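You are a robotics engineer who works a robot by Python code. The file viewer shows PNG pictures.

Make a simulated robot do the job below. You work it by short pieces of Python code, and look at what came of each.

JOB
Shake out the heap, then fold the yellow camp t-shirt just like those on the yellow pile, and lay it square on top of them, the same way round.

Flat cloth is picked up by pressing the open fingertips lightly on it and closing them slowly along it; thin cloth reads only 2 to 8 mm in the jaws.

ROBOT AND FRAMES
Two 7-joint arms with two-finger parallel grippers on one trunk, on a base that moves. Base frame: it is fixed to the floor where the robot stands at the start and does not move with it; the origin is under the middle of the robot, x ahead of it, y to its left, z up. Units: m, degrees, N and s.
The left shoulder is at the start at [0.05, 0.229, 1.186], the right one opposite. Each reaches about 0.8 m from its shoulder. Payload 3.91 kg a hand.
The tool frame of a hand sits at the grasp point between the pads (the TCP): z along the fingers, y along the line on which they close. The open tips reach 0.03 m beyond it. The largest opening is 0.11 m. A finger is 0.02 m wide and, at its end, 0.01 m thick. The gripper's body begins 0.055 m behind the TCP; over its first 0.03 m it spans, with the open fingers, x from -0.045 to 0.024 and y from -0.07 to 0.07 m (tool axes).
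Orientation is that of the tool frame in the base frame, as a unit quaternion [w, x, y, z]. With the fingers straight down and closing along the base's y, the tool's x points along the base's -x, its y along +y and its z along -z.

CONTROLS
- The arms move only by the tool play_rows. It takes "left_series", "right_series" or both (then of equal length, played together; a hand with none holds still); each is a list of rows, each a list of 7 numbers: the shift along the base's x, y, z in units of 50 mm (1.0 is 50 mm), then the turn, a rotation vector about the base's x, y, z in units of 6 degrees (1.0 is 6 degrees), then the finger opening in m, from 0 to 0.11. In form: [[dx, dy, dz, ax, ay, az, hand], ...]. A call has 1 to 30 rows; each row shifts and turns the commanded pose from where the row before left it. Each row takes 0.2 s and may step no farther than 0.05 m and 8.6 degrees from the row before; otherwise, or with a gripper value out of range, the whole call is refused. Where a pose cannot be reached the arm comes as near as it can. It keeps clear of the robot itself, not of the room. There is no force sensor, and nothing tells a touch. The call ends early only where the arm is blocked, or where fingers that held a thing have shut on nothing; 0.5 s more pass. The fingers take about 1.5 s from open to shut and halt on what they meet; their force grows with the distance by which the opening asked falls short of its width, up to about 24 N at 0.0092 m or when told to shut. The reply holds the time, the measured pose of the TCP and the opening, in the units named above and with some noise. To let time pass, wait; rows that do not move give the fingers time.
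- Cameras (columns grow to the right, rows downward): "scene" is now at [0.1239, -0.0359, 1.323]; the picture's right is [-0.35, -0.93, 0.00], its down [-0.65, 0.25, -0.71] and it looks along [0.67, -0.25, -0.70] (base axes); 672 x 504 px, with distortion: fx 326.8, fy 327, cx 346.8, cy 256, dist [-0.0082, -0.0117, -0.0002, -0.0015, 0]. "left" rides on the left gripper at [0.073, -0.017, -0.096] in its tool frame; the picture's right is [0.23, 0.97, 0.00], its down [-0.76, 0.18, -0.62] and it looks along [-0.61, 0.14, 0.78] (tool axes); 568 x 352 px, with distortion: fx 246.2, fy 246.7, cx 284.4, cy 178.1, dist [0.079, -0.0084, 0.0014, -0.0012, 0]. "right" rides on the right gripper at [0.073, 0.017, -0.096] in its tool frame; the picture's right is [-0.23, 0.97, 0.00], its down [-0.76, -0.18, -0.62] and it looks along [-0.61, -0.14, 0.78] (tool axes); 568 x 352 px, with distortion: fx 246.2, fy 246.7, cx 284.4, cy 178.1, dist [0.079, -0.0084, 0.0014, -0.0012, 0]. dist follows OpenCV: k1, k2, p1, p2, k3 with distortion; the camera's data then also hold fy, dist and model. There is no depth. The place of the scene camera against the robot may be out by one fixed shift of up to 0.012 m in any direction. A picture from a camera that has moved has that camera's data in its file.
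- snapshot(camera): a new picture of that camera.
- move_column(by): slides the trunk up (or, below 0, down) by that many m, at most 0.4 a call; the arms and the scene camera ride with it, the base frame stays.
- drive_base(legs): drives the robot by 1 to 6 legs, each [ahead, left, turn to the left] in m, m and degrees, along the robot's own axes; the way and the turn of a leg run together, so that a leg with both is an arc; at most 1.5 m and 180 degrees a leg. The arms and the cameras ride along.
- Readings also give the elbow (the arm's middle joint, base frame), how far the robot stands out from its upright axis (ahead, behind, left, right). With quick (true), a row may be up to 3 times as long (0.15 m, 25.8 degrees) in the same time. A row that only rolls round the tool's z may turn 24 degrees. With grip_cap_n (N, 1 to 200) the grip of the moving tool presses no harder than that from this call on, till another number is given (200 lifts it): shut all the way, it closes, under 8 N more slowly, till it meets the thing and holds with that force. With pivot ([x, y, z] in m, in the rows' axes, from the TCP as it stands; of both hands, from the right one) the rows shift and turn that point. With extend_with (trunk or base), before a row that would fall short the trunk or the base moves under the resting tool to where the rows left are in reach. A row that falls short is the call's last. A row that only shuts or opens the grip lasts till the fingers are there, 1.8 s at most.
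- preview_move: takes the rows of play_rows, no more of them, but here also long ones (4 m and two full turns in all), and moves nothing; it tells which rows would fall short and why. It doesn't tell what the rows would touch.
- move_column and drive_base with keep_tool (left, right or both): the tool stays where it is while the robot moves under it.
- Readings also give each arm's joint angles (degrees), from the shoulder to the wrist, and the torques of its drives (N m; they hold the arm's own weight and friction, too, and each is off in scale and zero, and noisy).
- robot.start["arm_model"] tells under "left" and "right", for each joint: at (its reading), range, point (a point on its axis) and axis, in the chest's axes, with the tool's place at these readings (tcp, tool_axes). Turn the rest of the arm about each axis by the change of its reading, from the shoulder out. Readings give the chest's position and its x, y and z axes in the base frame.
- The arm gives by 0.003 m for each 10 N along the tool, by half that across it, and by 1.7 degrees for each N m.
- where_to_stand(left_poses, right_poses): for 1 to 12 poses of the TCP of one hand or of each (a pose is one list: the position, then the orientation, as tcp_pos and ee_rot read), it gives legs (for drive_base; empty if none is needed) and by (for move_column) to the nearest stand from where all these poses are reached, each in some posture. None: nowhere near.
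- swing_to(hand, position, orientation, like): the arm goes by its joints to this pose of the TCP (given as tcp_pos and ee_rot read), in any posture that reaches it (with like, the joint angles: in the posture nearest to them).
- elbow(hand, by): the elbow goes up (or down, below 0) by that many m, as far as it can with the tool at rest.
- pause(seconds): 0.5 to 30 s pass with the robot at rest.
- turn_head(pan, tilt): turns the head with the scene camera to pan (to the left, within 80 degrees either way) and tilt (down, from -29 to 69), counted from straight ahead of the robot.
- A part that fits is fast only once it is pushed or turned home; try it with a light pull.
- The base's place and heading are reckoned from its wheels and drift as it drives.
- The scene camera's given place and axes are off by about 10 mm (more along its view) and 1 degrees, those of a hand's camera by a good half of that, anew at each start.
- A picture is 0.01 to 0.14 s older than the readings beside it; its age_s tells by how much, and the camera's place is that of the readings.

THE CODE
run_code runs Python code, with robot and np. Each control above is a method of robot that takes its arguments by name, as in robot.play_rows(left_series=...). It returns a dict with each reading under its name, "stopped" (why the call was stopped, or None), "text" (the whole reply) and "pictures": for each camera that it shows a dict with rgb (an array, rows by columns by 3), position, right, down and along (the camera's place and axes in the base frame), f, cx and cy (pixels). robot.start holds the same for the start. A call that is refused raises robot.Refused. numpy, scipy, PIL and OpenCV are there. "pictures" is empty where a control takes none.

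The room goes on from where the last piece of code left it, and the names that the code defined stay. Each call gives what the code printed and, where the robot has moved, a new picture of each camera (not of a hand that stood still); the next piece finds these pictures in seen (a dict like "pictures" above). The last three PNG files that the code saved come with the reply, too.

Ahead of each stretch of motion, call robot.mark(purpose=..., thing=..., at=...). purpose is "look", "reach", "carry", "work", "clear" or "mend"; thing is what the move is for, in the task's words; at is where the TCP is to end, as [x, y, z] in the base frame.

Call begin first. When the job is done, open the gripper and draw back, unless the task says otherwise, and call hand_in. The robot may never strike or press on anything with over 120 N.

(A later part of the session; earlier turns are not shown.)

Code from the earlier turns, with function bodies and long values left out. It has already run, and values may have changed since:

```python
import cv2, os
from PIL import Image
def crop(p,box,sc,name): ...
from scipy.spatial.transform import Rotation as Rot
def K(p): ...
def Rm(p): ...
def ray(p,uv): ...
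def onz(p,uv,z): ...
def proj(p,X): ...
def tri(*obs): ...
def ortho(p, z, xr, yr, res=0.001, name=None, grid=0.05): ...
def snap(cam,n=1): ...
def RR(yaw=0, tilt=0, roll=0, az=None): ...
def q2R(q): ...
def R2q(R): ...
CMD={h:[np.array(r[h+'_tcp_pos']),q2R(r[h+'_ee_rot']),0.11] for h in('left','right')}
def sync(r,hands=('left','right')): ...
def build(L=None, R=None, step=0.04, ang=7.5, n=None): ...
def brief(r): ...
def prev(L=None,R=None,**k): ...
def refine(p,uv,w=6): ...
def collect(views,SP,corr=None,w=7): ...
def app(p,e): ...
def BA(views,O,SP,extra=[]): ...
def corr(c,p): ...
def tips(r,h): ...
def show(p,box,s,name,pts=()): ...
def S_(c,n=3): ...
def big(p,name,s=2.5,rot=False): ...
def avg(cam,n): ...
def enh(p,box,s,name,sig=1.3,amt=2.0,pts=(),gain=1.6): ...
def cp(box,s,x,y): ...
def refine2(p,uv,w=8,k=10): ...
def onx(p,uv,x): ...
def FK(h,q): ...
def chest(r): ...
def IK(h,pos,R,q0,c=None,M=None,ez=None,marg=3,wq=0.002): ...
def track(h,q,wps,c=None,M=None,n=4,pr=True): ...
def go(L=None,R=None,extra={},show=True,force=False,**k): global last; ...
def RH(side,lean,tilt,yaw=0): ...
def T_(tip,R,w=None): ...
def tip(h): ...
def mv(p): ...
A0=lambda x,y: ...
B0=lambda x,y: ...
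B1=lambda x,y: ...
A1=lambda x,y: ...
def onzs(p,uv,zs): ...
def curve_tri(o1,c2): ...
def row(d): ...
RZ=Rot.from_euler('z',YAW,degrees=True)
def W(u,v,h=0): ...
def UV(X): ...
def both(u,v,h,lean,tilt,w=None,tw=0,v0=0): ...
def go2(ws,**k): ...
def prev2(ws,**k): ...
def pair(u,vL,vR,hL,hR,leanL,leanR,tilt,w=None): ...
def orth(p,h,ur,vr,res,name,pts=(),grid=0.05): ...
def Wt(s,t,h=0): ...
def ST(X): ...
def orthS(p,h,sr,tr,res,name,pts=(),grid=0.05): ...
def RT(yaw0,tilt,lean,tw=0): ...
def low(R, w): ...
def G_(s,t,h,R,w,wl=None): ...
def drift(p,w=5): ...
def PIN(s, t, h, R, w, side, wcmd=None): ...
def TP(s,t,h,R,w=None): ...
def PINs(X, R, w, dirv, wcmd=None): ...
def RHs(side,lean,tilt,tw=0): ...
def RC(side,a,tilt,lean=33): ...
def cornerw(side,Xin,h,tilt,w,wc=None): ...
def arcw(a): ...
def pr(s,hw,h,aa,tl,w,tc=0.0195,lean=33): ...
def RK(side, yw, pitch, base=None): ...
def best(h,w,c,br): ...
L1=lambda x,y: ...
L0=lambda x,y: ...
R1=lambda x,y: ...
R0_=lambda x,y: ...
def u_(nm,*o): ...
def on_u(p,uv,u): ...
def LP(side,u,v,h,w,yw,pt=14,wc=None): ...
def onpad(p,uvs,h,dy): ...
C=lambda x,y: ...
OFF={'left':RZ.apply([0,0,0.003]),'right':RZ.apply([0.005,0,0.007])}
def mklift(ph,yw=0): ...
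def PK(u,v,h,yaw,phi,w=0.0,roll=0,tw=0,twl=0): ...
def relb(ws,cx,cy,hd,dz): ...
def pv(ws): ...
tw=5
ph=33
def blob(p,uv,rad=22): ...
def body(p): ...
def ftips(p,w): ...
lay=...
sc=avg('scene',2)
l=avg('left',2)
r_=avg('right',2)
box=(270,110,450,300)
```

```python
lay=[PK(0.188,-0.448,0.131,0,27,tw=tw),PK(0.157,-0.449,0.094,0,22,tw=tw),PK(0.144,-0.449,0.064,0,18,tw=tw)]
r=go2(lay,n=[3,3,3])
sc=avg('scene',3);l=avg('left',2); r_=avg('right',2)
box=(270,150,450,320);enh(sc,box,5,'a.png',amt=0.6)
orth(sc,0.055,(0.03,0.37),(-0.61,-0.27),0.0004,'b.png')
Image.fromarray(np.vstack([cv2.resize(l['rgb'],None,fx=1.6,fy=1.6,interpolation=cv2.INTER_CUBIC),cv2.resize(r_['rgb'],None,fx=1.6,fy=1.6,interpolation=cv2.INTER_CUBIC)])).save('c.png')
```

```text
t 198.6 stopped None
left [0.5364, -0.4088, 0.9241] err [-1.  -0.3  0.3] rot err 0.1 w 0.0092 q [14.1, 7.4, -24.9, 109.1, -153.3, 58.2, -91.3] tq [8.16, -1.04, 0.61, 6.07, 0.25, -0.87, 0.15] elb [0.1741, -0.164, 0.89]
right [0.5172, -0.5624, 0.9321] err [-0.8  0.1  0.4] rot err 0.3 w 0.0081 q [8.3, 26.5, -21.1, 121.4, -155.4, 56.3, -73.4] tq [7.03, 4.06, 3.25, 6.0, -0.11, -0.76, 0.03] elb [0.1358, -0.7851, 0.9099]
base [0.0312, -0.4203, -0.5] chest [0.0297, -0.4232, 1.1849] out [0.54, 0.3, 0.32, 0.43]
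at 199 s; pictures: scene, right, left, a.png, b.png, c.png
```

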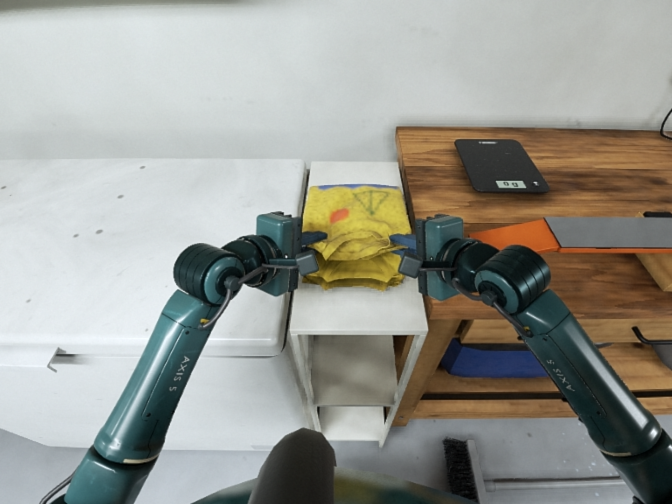

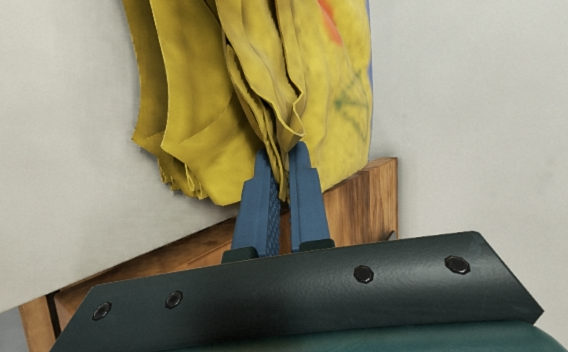

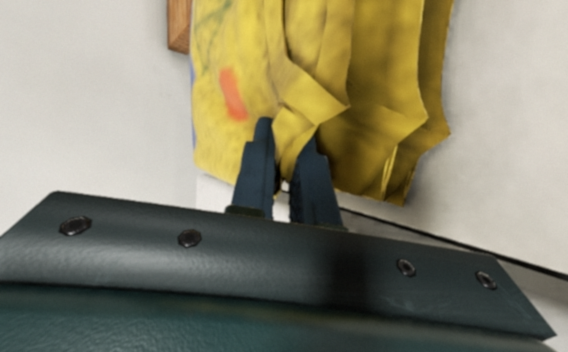

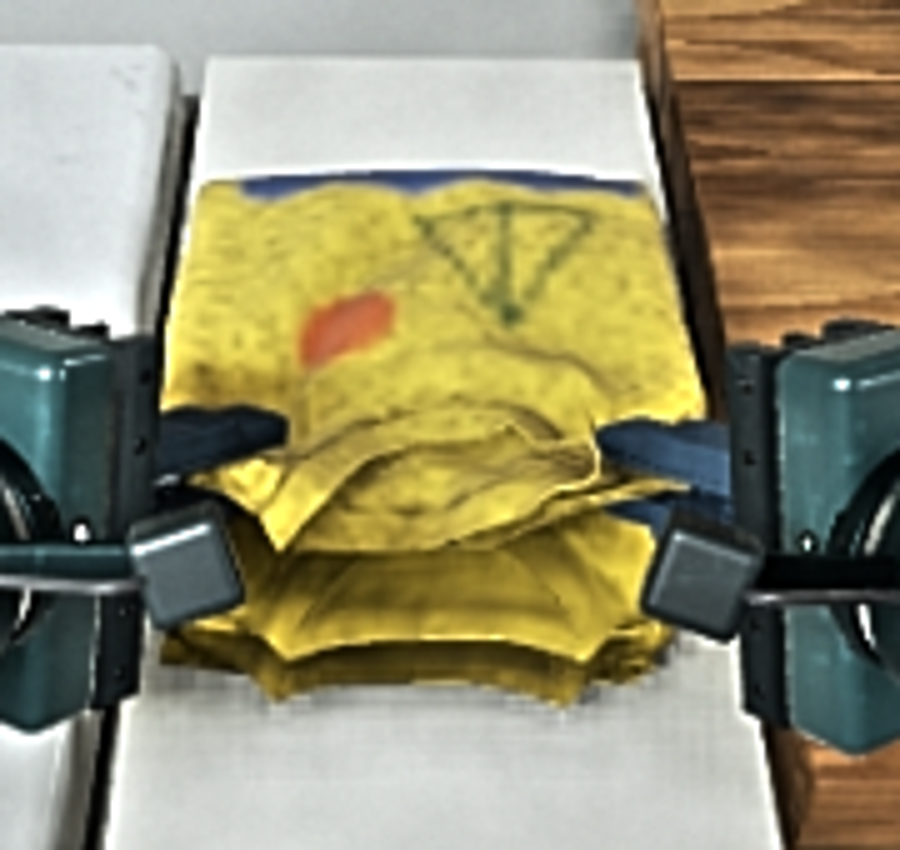

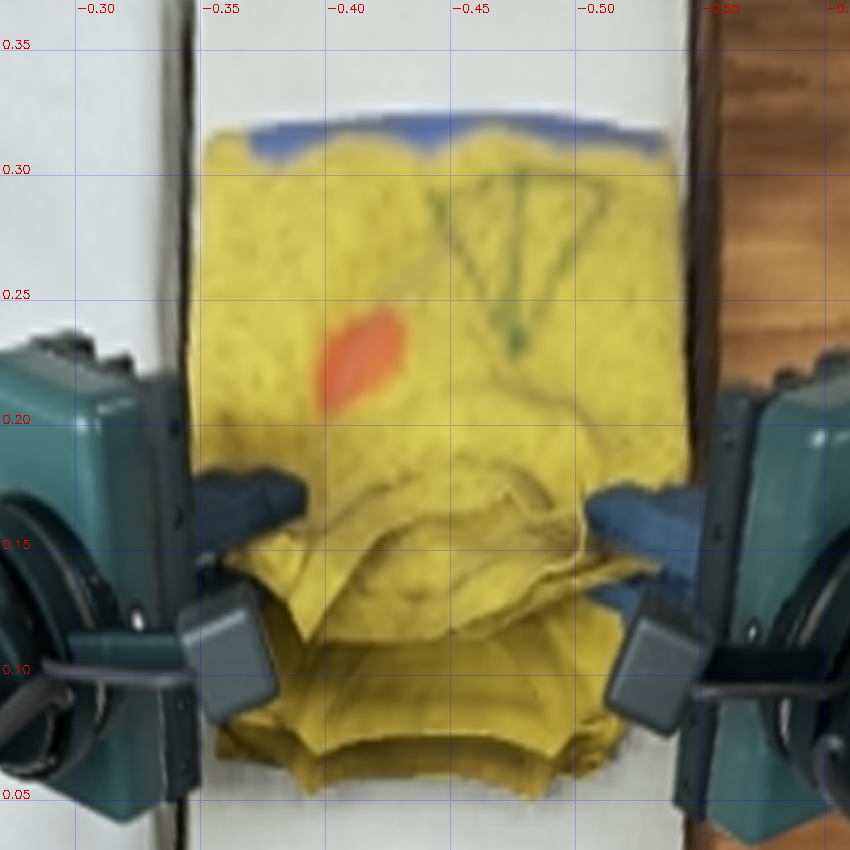

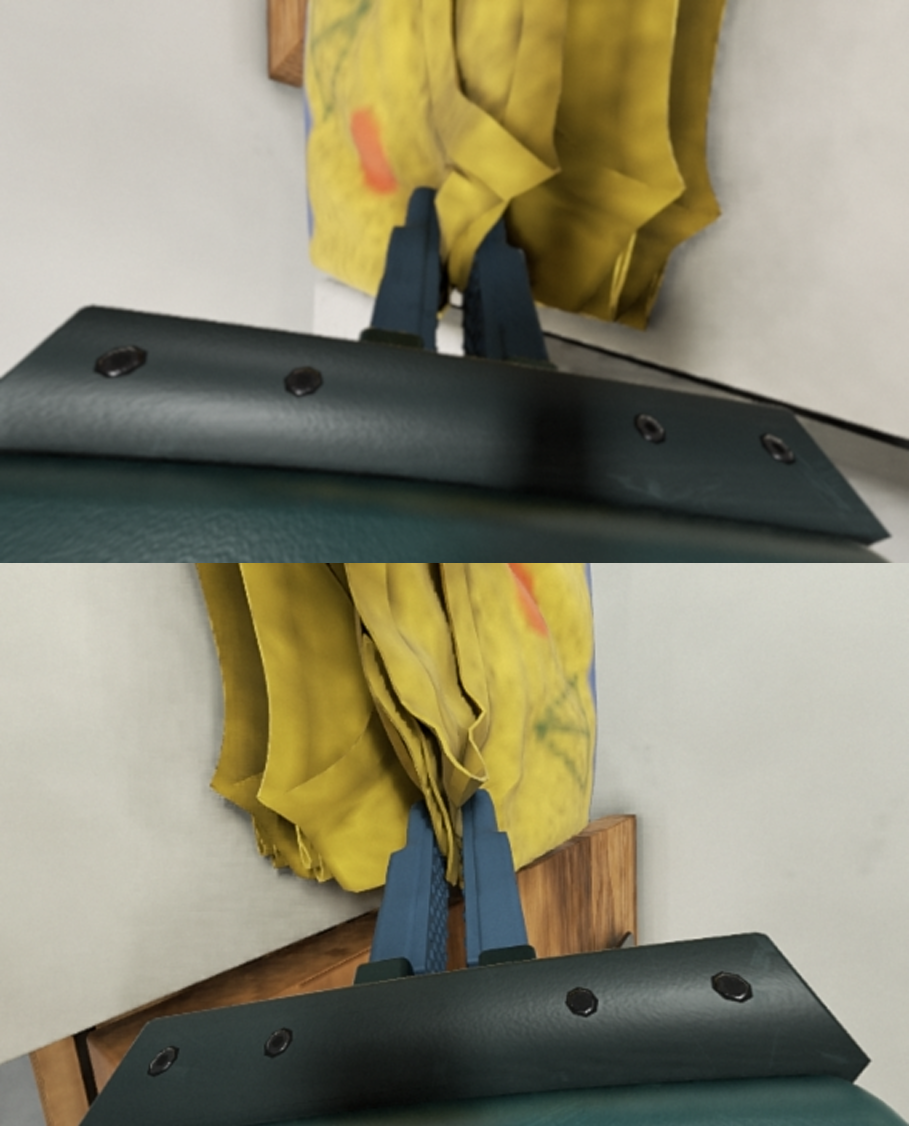

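```python
enh(l,(170,0,370,200),4.5,'a.png',amt=0.4);enh(r_,(220,0,420,220),4.5,'b.png',amt=0.4)
ss=blob(sc,(339,216),14);sl=blob(l,(233,94),32)
print('sun',UV(tri((sc,ss),(l,sl))[0]),tri((sc,ss),(l,sl))[1])
for nm,a,p,b in(('tent',(510,319),r_,(336,104)),('waveL',(243,186),l,(195,161)),('farL',(203,184),l,(196,166)),('farR',(648,190),r_,(368,162)),('ctipL',(279,549),l,(349,108)),('pile ctipL',(287,659),l,(427,118)),('pile ctipR',(583,660),r_,(162,146))):
    X,e=tri((sc,cp(box,5,*a)),(p,b));print(nm,UV(X),e)
```

```text
sun [ 0.2112 -0.4136  0.0671] [0.0009, 0.0009]
tent [ 0.2095 -0.4759  0.0754] [0.0025, 0.0025]
waveL [ 0.3    -0.3654  0.0655] [0.0057, 0.0057]
farL [ 0.3039 -0.3543  0.0634] [0.0002, 0.0002]
farR [ 0.2823 -0.5331  0.0771] [0.0007, 0.0007]
ctipL [ 0.0918 -0.3938  0.0792] [0.0016, 0.0016]
pile ctipL [ 0.0849 -0.3949  0.0332] [0.0001, 0.0001]
pile ctipR [ 0.1051 -0.4991  0.0048] [0.0008, 0.0008]
at 199 s; pictures: a.png, b.png
```

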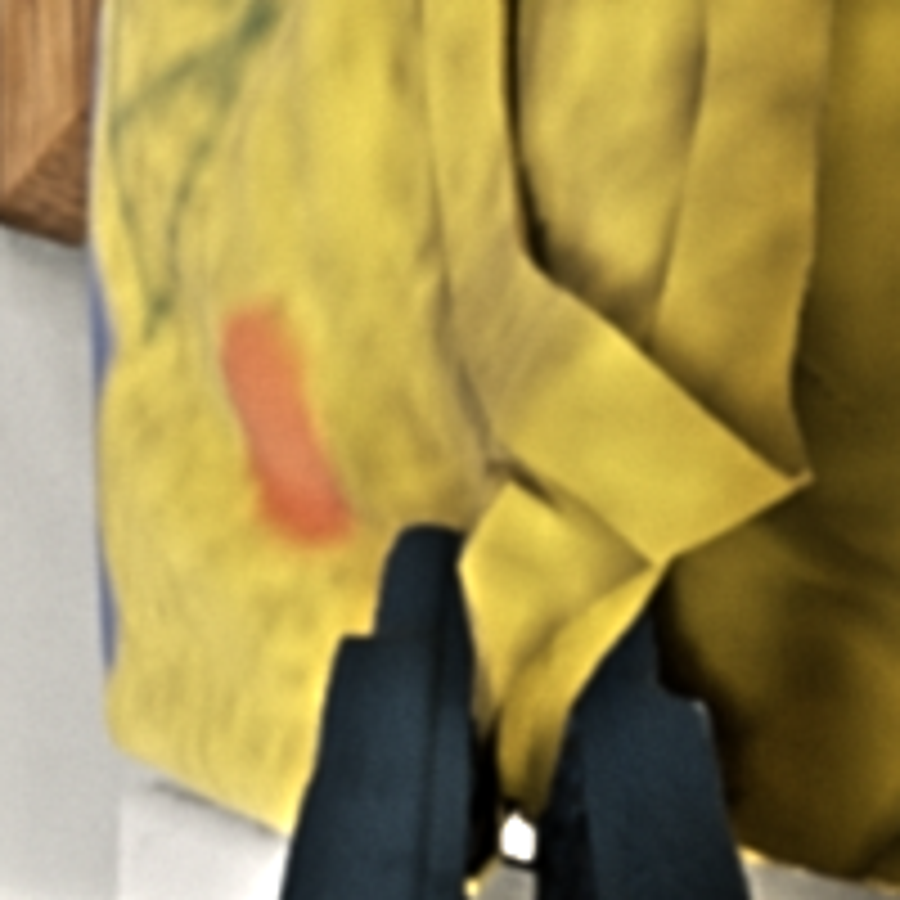

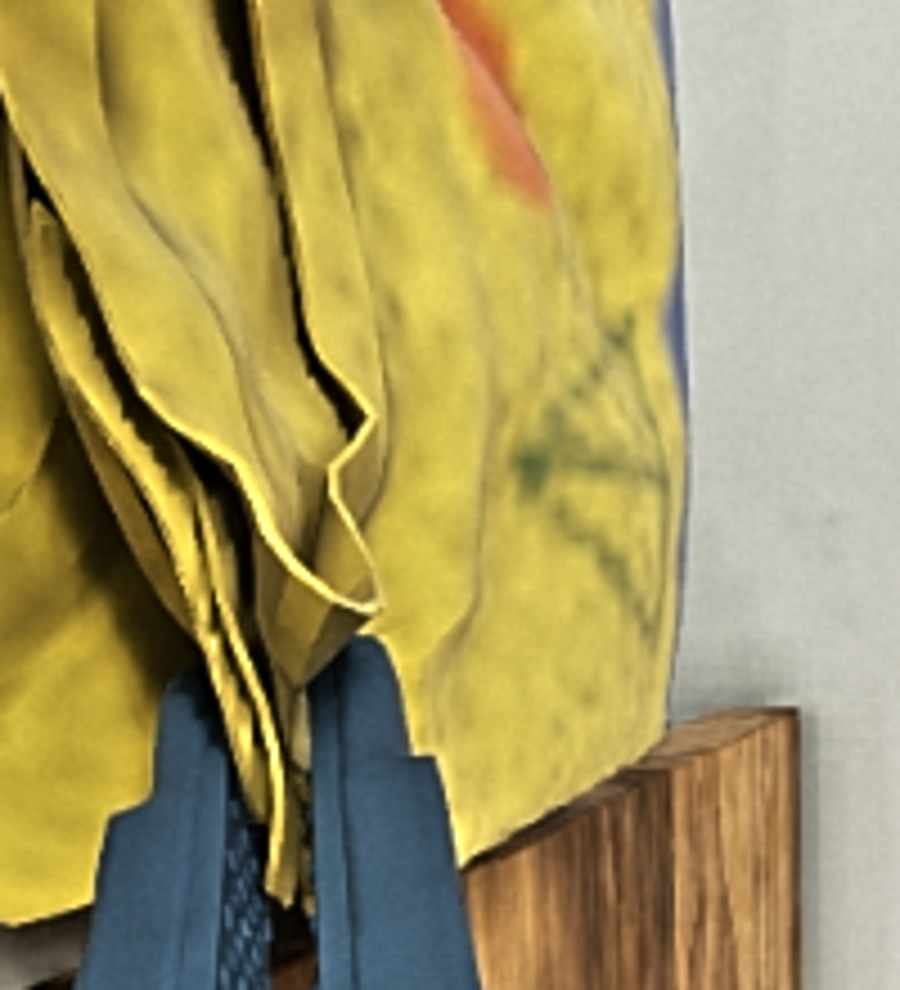

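```python
P=PK(0.136,-0.448,0.059,0,18,tw=tw)
def upv(R):
    y=R.apply([0,1,0]);return y*np.sign(y[2])
P1=tuple((p[0],p[1],0.013) for p in P)
P2=tuple((p[0]+upv(p[1])*0.0125,p[1],0.038) for p in P)
robot.mark(purpose='carry',thing='folded yellow camp t-shirt',at=[float(x) for x in W(0.136,-0.448,0.059)])
r=go2([P],n=[3])
sc=avg('scene',2);l=avg('left',2); r_=avg('right',2)
ss=blob(sc,(339,218),14);sl=blob(l,(233,94),34)
print('sun',UV(tri((sc,ss),(l,sl))[0]),tri((sc,ss),(l,sl))[1])
enh(sc,box,5,'a.png',amt=0.6)
orth(sc,0.067,(0.03,0.37),(-0.61,-0.27),0.0004,'b.png')
```

```text
t 199.8 stopped None
left [0.5296, -0.4079, 0.9191] err [ 0.1 -1.1  0.3] rot err 0.1 w 0.0092 q [12.6, 7.8, -25.1, 110.1, -153.7, 57.6, -91.2] tq [6.81, -0.76, 0.29, 6.41, 0.24, -0.98, 0.09] elb [0.167, -0.161, 0.8879]
right [0.5103, -0.5618, 0.9264] err [ 0.2 -0.9 -0.3] rot err 0.3 w 0.0081 q [6.6, 26.7, -21.2, 122.2, -156.3, 55.5, -73.2] tq [7.3, 4.26, 3.18, 5.97, 0.03, -0.65, 0.01] elb [0.128, -0.786, 0.9089]
base [0.0312, -0.4203, -0.5] chest [0.0297, -0.4233, 1.1848] out [0.53, 0.3, 0.32, 0.43]
sun [ 0.2032 -0.4135  0.0665] [0.001, 0.001]
at 200 s; pictures: scene, right, left, a.png, b.png
```

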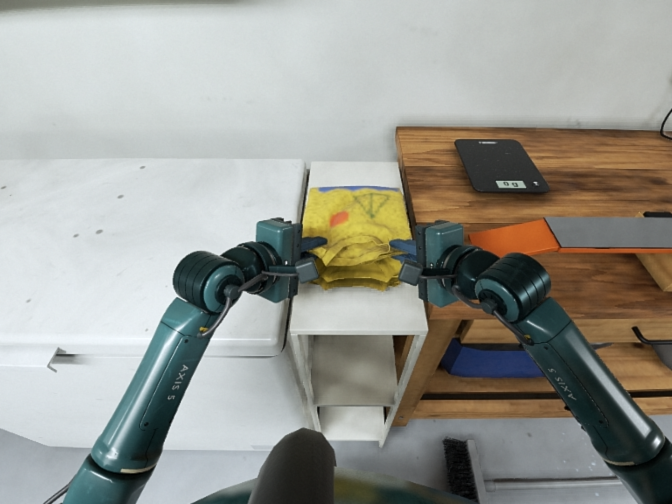

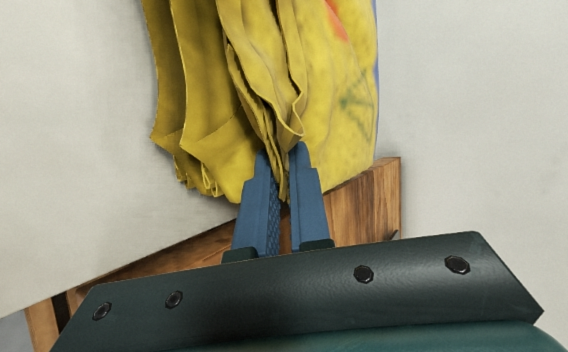

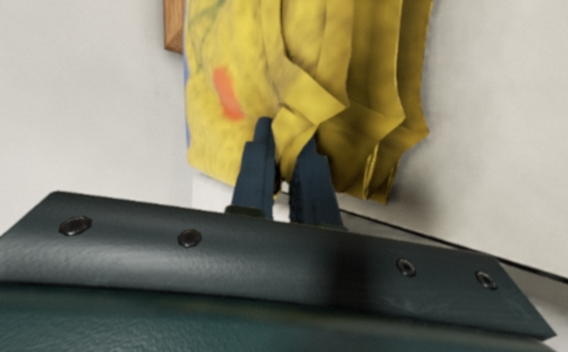

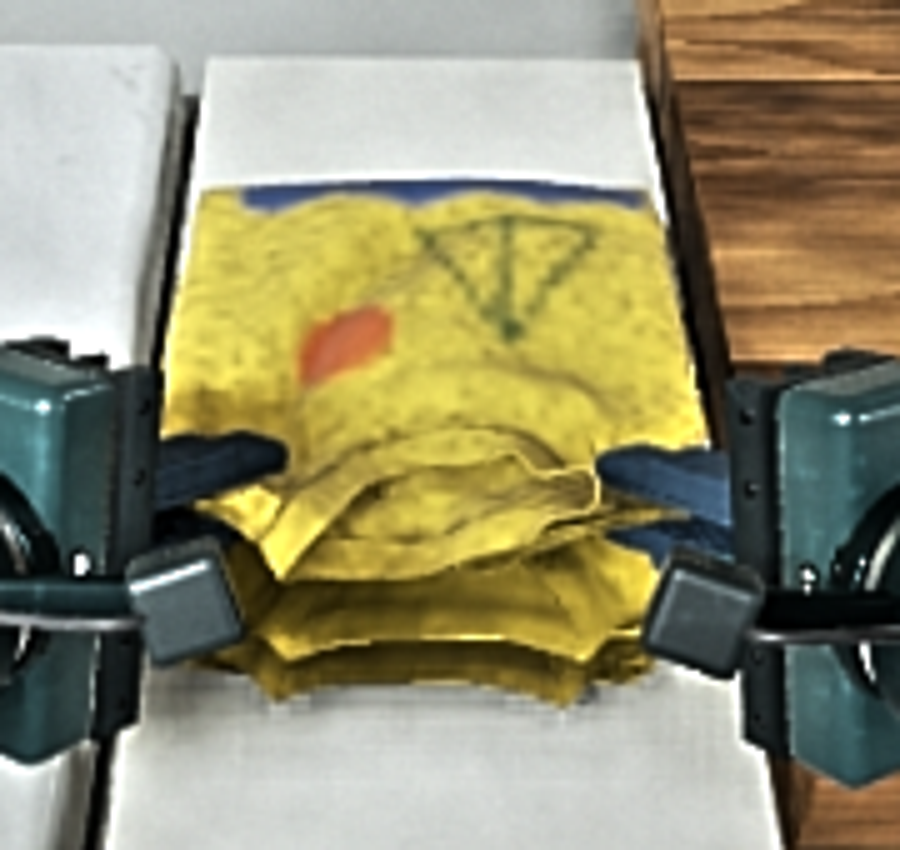

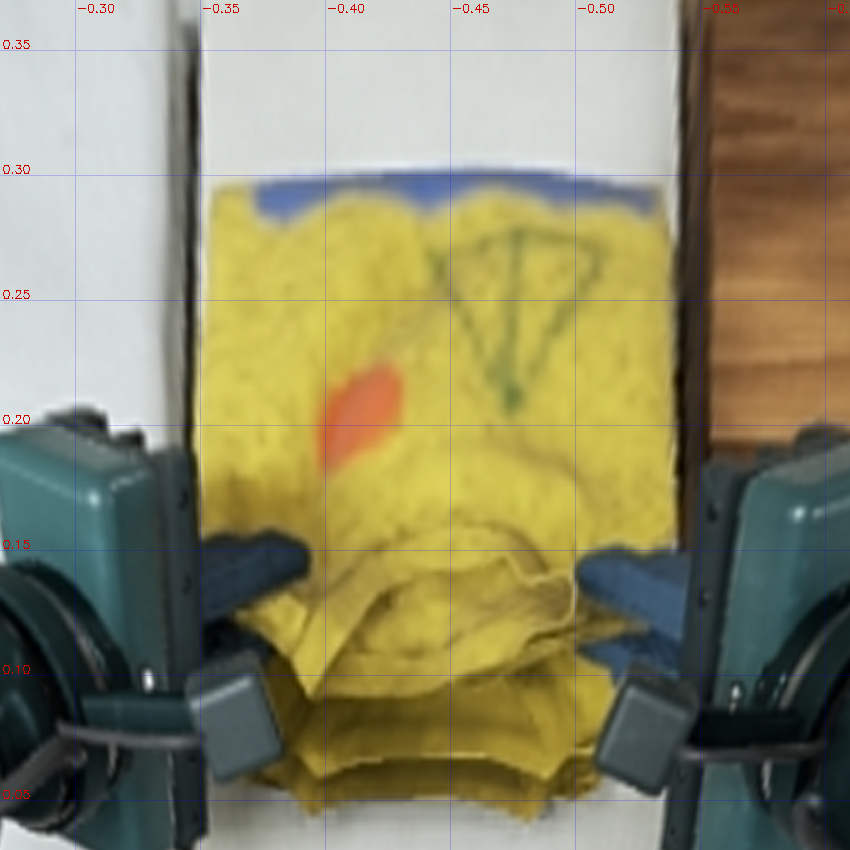

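```python
def back(p,d,dz=0,w=None):
    z=p[1].apply([0,0,1]);z[2]=0;z/=np.linalg.norm(z)
    return (p[0]-z*d+[0,0,dz],p[1],p[2] if w is None else w)
P3=tuple(back(p,0.062,0.002,0.042) for p in P2)
print(pv([P1,P2,P3]))
for i,s in enumerate(('left','right')):
    b=body(P3[i]);o=UV(W(0,0,0)+OFF[s]);print(s,(b[b[:,2].argmin()]-o).round(3),(ftips(P3[i],0.042)-o).round(3))
robot.mark(purpose='clear',thing='folded yellow camp t-shirt',at=[float(x) for x in P3[0][0]])
r=go2([P1,P2,P3],n=[1,4,8])
sc=avg('scene',3);l=avg('left',2); r_=avg('right',2)
enh(sc,box,5,'a.png',amt=0.6)
orth(sc,0.067,(0.03,0.37),(-0.61,-0.27),0.0004,'b.png')
Image.fromarray(np.vstack([cv2.resize(l['rgb'],None,fx=1.6,fy=1.6,interpolation=cv2.INTER_CUBIC),cv2.resize(r_['rgb'],None,fx=1.6,fy=1.6,interpolation=cv2.INTER_CUBIC)])).save('c.png')
```

```text
every row is in reach
left [ 0.029 -0.257  0.043] [[ 0.119 -0.345  0.095]
 [ 0.088 -0.337  0.042]
 [ 0.108 -0.362  0.098]
 [ 0.078 -0.353  0.045]]
right [ 0.007 -0.629  0.049] [[ 0.073 -0.554  0.045]
 [ 0.104 -0.547  0.099]
 [ 0.064 -0.537  0.048]
 [ 0.096 -0.53   0.102]]
t 203.0 stopped None
left [0.4894, -0.3684, 0.9327] err [-0.2 -1.1  1.1] rot err 0.2 w 0.0408 q [5.9, 13.9, -21.2, 121.4, -150.0, 60.5, -90.6] tq [5.76, 0.65, 0.56, 5.84, 0.18, -1.01, 0.13] elb [0.132, -0.127, 0.886]
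right [0.4604, -0.5892, 0.9409] err [-1.1 -0.6  1.4] rot err 0.2 w 0.0413 q [-3.5, 32.9, -14.8, 132.9, -153.8, 55.2, -72.0] tq [4.83, 5.56, 3.19, 5.89, -0.03, -0.61, 0.05] elb [0.0798, -0.817, 0.922]
base [0.0312, -0.4203, -0.5] chest [0.0295, -0.4233, 1.1852] out [0.5, 0.3, 0.36, 0.46]
at 203 s; pictures: scene, right, left, a.png, b.png, c.png
```

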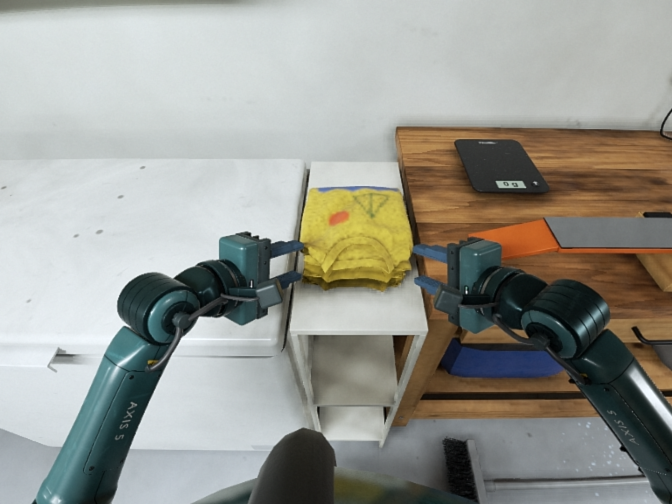

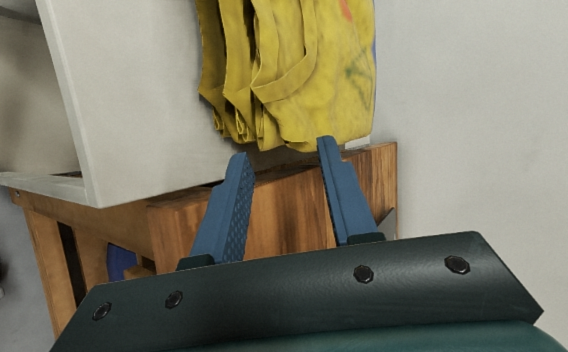

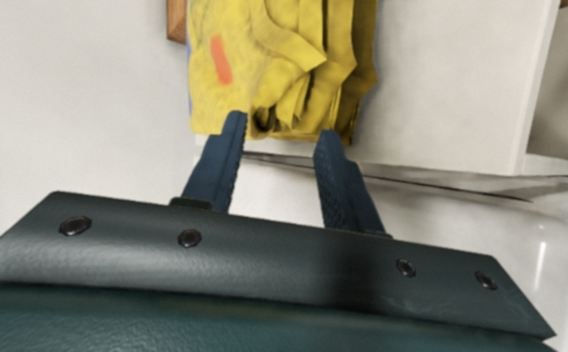

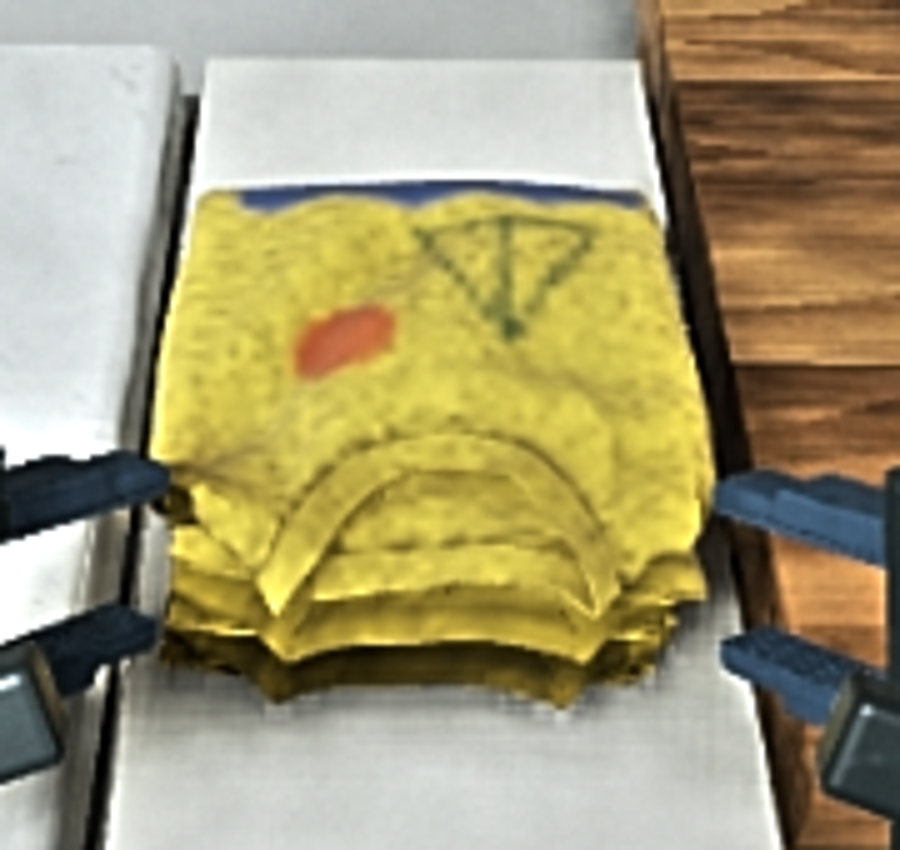

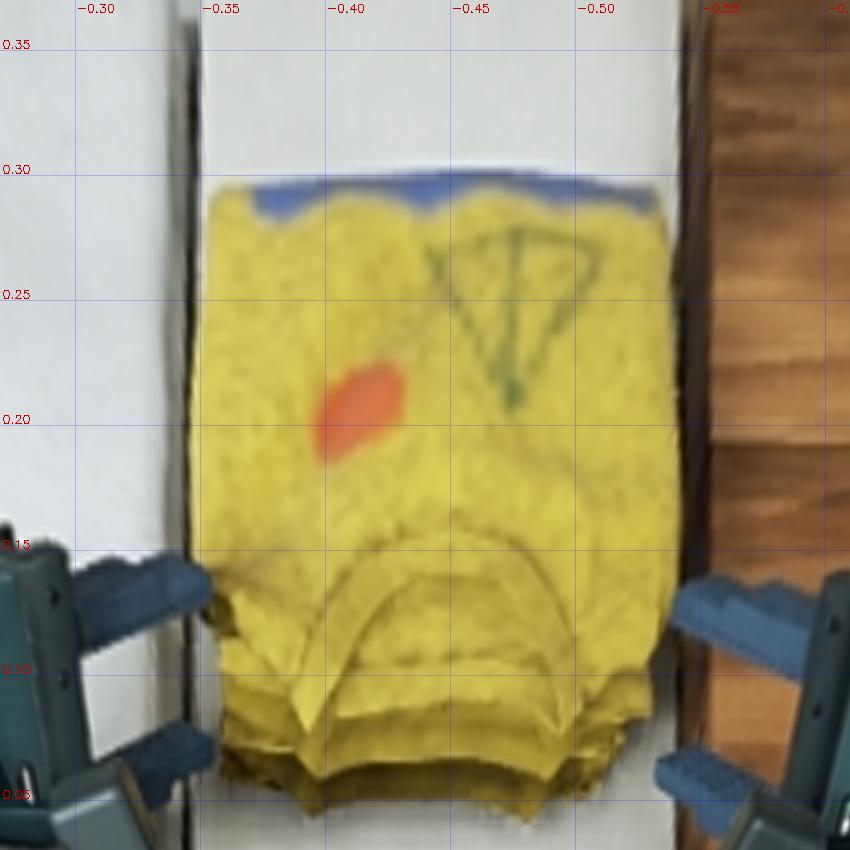

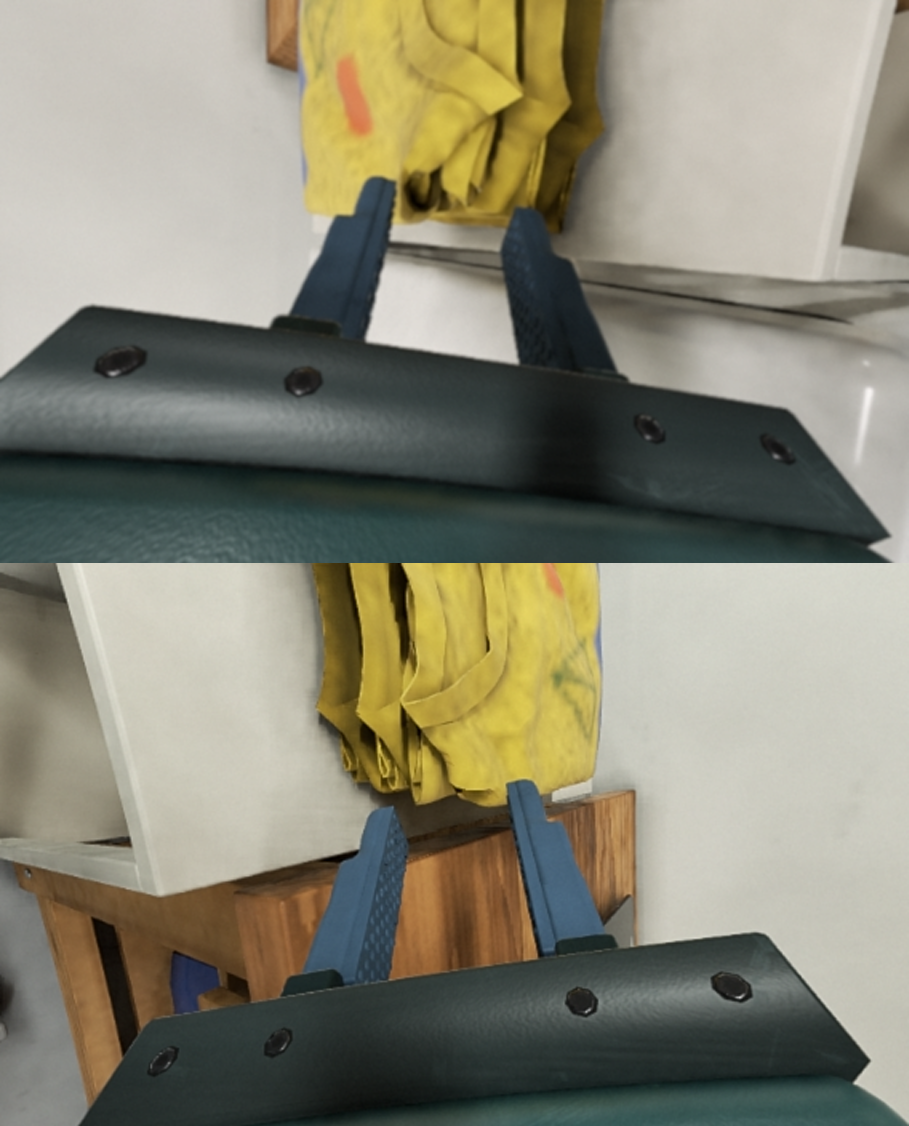

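```python
print({h:(UV(CMD[h][0]).round(3),CMD[h][2]) for h in CMD})
P4=tuple((p[0]+RZ.apply([-0.035,0.03*s,0.025]),p[1],0.055) for p,s in zip(P3,(1,-1)))
P5=tuple((p[0]+RZ.apply([-0.06,0.085*s,0.10]),p[1],0.09) for p,s in zip(P3,(1,-1)))
print(pv([P4,P5]))
robot.mark(purpose='clear',thing='folded yellow camp t-shirt',at=[float(x) for x in P5[0][0]])
r=go2([P4,P5],n=[3,4])
sc=avg('scene',3);l=avg('left',2); r_=avg('right',2)
enh(sc,box,5,'a.png',amt=0.6)
orth(sc,0.067,(0.03,0.37),(-0.61,-0.27),0.0004,'b.png')
Image.fromarray(np.vstack([cv2.resize(l['rgb'],None,fx=1.6,fy=1.6,interpolation=cv2.INTER_CUBIC),cv2.resize(r_['rgb'],None,fx=1.6,fy=1.6,interpolation=cv2.INTER_CUBIC)])).save('c.png')
```

```text
{'left': (array([ 0.078, -0.333,  0.087]), 0.042), 'right': (array([ 0.067, -0.556,  0.095]), 0.042)}
right hand would fall short: row 2 (row 2: joint 4 at its end (1 is at the shoulder); short by 0.073 m and 0.0 degrees; the last pose is in reach with the trunk moved by -0.2 m; with extend_with the robot looks for a place from which the rows are in reach)
NOT PLAYED from row 0 right hand would fall short: row 5, 6, 7 (row 5: joint 4 at its end (1 is at the shoulder); short by 0.025 m and 0.0 degrees; the last pose is in reach with the trunk moved by -0.2 m; with extend_with the robot looks for a place from which the rows are in reach)
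at 203 s; pictures: scene, a.png, b.png, c.png
```

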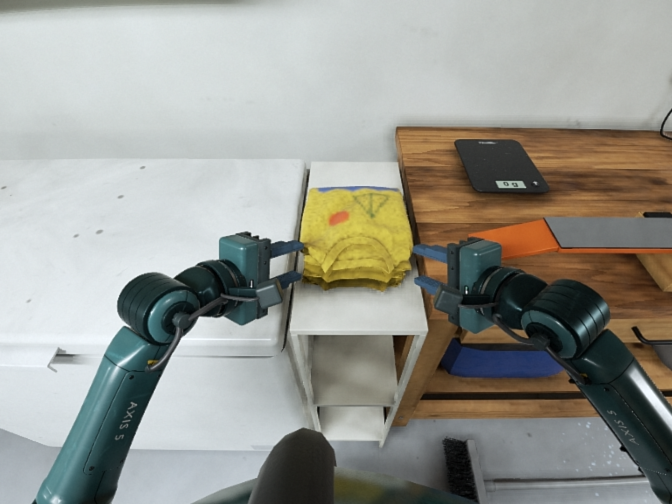

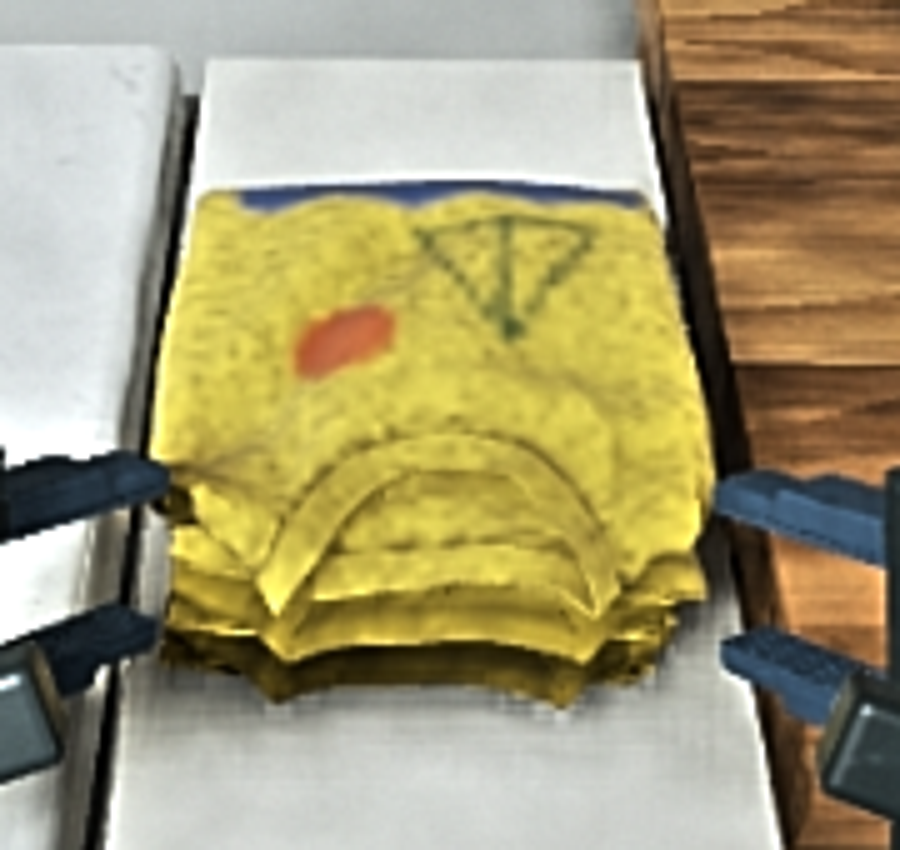

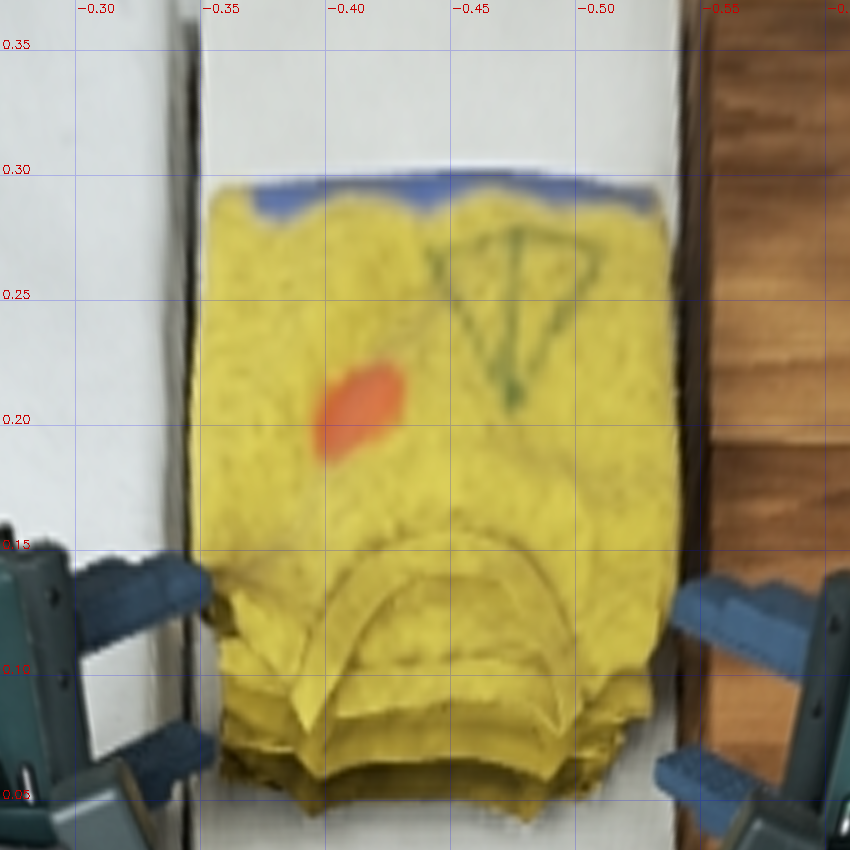

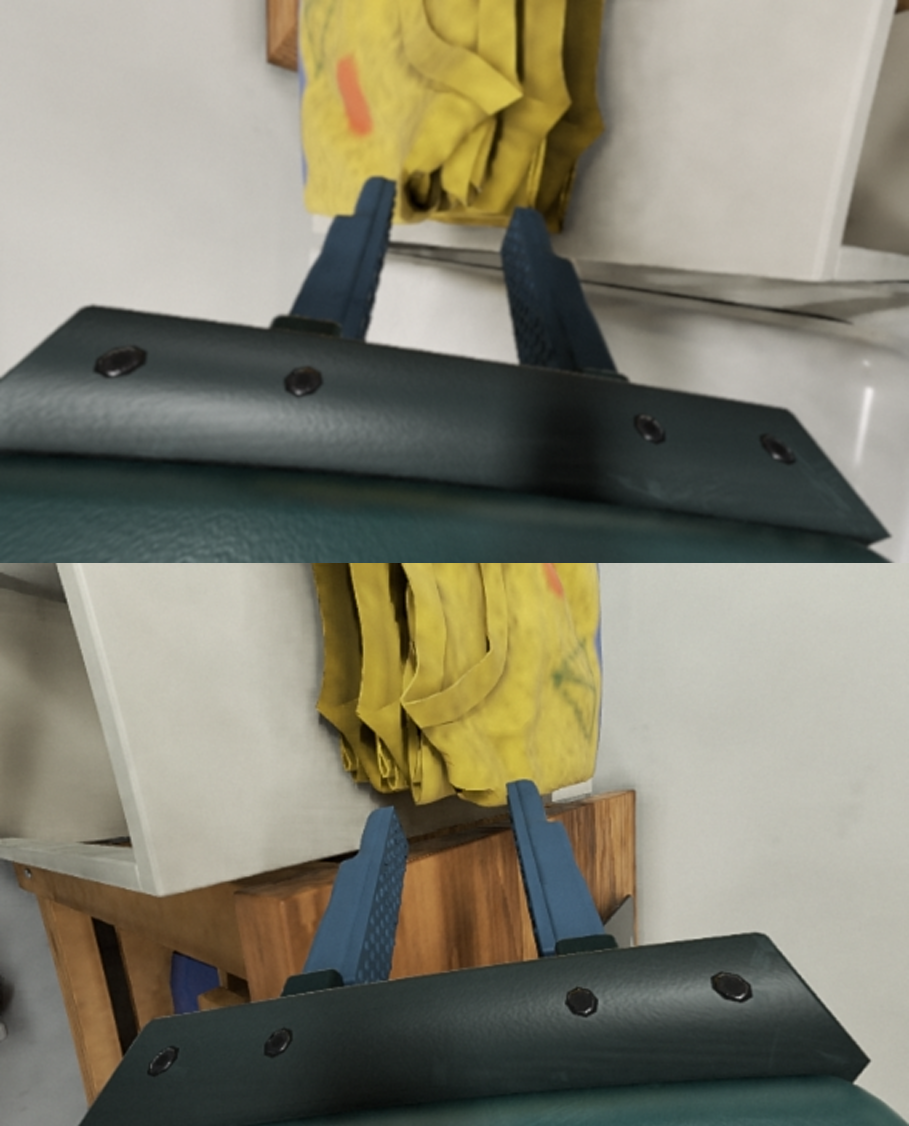

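```python
def away(p,s,du,dv,dz,yw,w): return (p[0]+RZ.apply([du,dv*s,dz]),Rot.from_euler('z',-s*yw,degrees=True)*p[1],w)
ok=None
for du,dv,dz,yw in((0.0,0.11,0.08,12),(0.015,0.12,0.08,18),(0.03,0.13,0.08,20)):
    P4=tuple(away(p,s,-0.008,0.04,0.02,yw*0.3,0.05) for p,s in zip(P3,(1,-1)))
    P5=tuple(away(p,s,du,dv,dz,yw,0.09) for p,s in zip(P3,(1,-1)))
    t=pv([P4,P5]);print(du,dv,dz,yw,t)
    if 'every row' in t: ok=(P4,P5);break
if ok:
    robot.mark(purpose='clear',thing='folded yellow camp t-shirt',at=[float(x) for x in P5[0][0]])
    r=go2([P4,P5],n=[3,4])
    sc=avg('scene',3);l=avg('left',2); r_=avg('right',2)
    enh(sc,box,5,'a.png',amt=0.6)
    orth(sc,0.067,(0.03,0.37),(-0.61,-0.27),0.0004,'b.png')
    Image.fromarray(np.vstack([cv2.resize(l['rgb'],None,fx=1.6,fy=1.6,interpolation=cv2.INTER_CUBIC),cv2.resize(r_['rgb'],None,fx=1.6,fy=1.6,interpolation=cv2.INTER_CUBIC)])).save('c.png')
```

```text
0.0 0.11 0.08 12 every row is in reach
t 204.9 stopped None
left [0.4984, -0.2583, 1.013] err [-0.  -0.6  1.4] rot err 0.4 w 0.0899 q [15.1, 32.5, -4.7, 120.4, -110.5, 71.2, -103.7] tq [7.43, 4.14, 2.03, 4.22, 0.28, -0.95, 0.2] elb [0.1699, -0.0298, 0.9369]
right [0.4516, -0.6992, 1.0205] err [-1.1 -0.9  1. ] rot err 0.3 w 0.0905 q [-14.6, 61.9, 14.1, 129.5, -100.2, 45.8, -94.4] tq [5.32, 9.31, 5.22, 3.21, 0.06, -0.79, 0.06] elb [0.0589, -0.9281, 1.0431]
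base [0.0312, -0.4203, -0.5] chest [0.0296, -0.4233, 1.1847] out [0.52, 0.3, 0.46, 0.58]
at 205 s; pictures: scene, right, left, a.png, b.png, c.png
```

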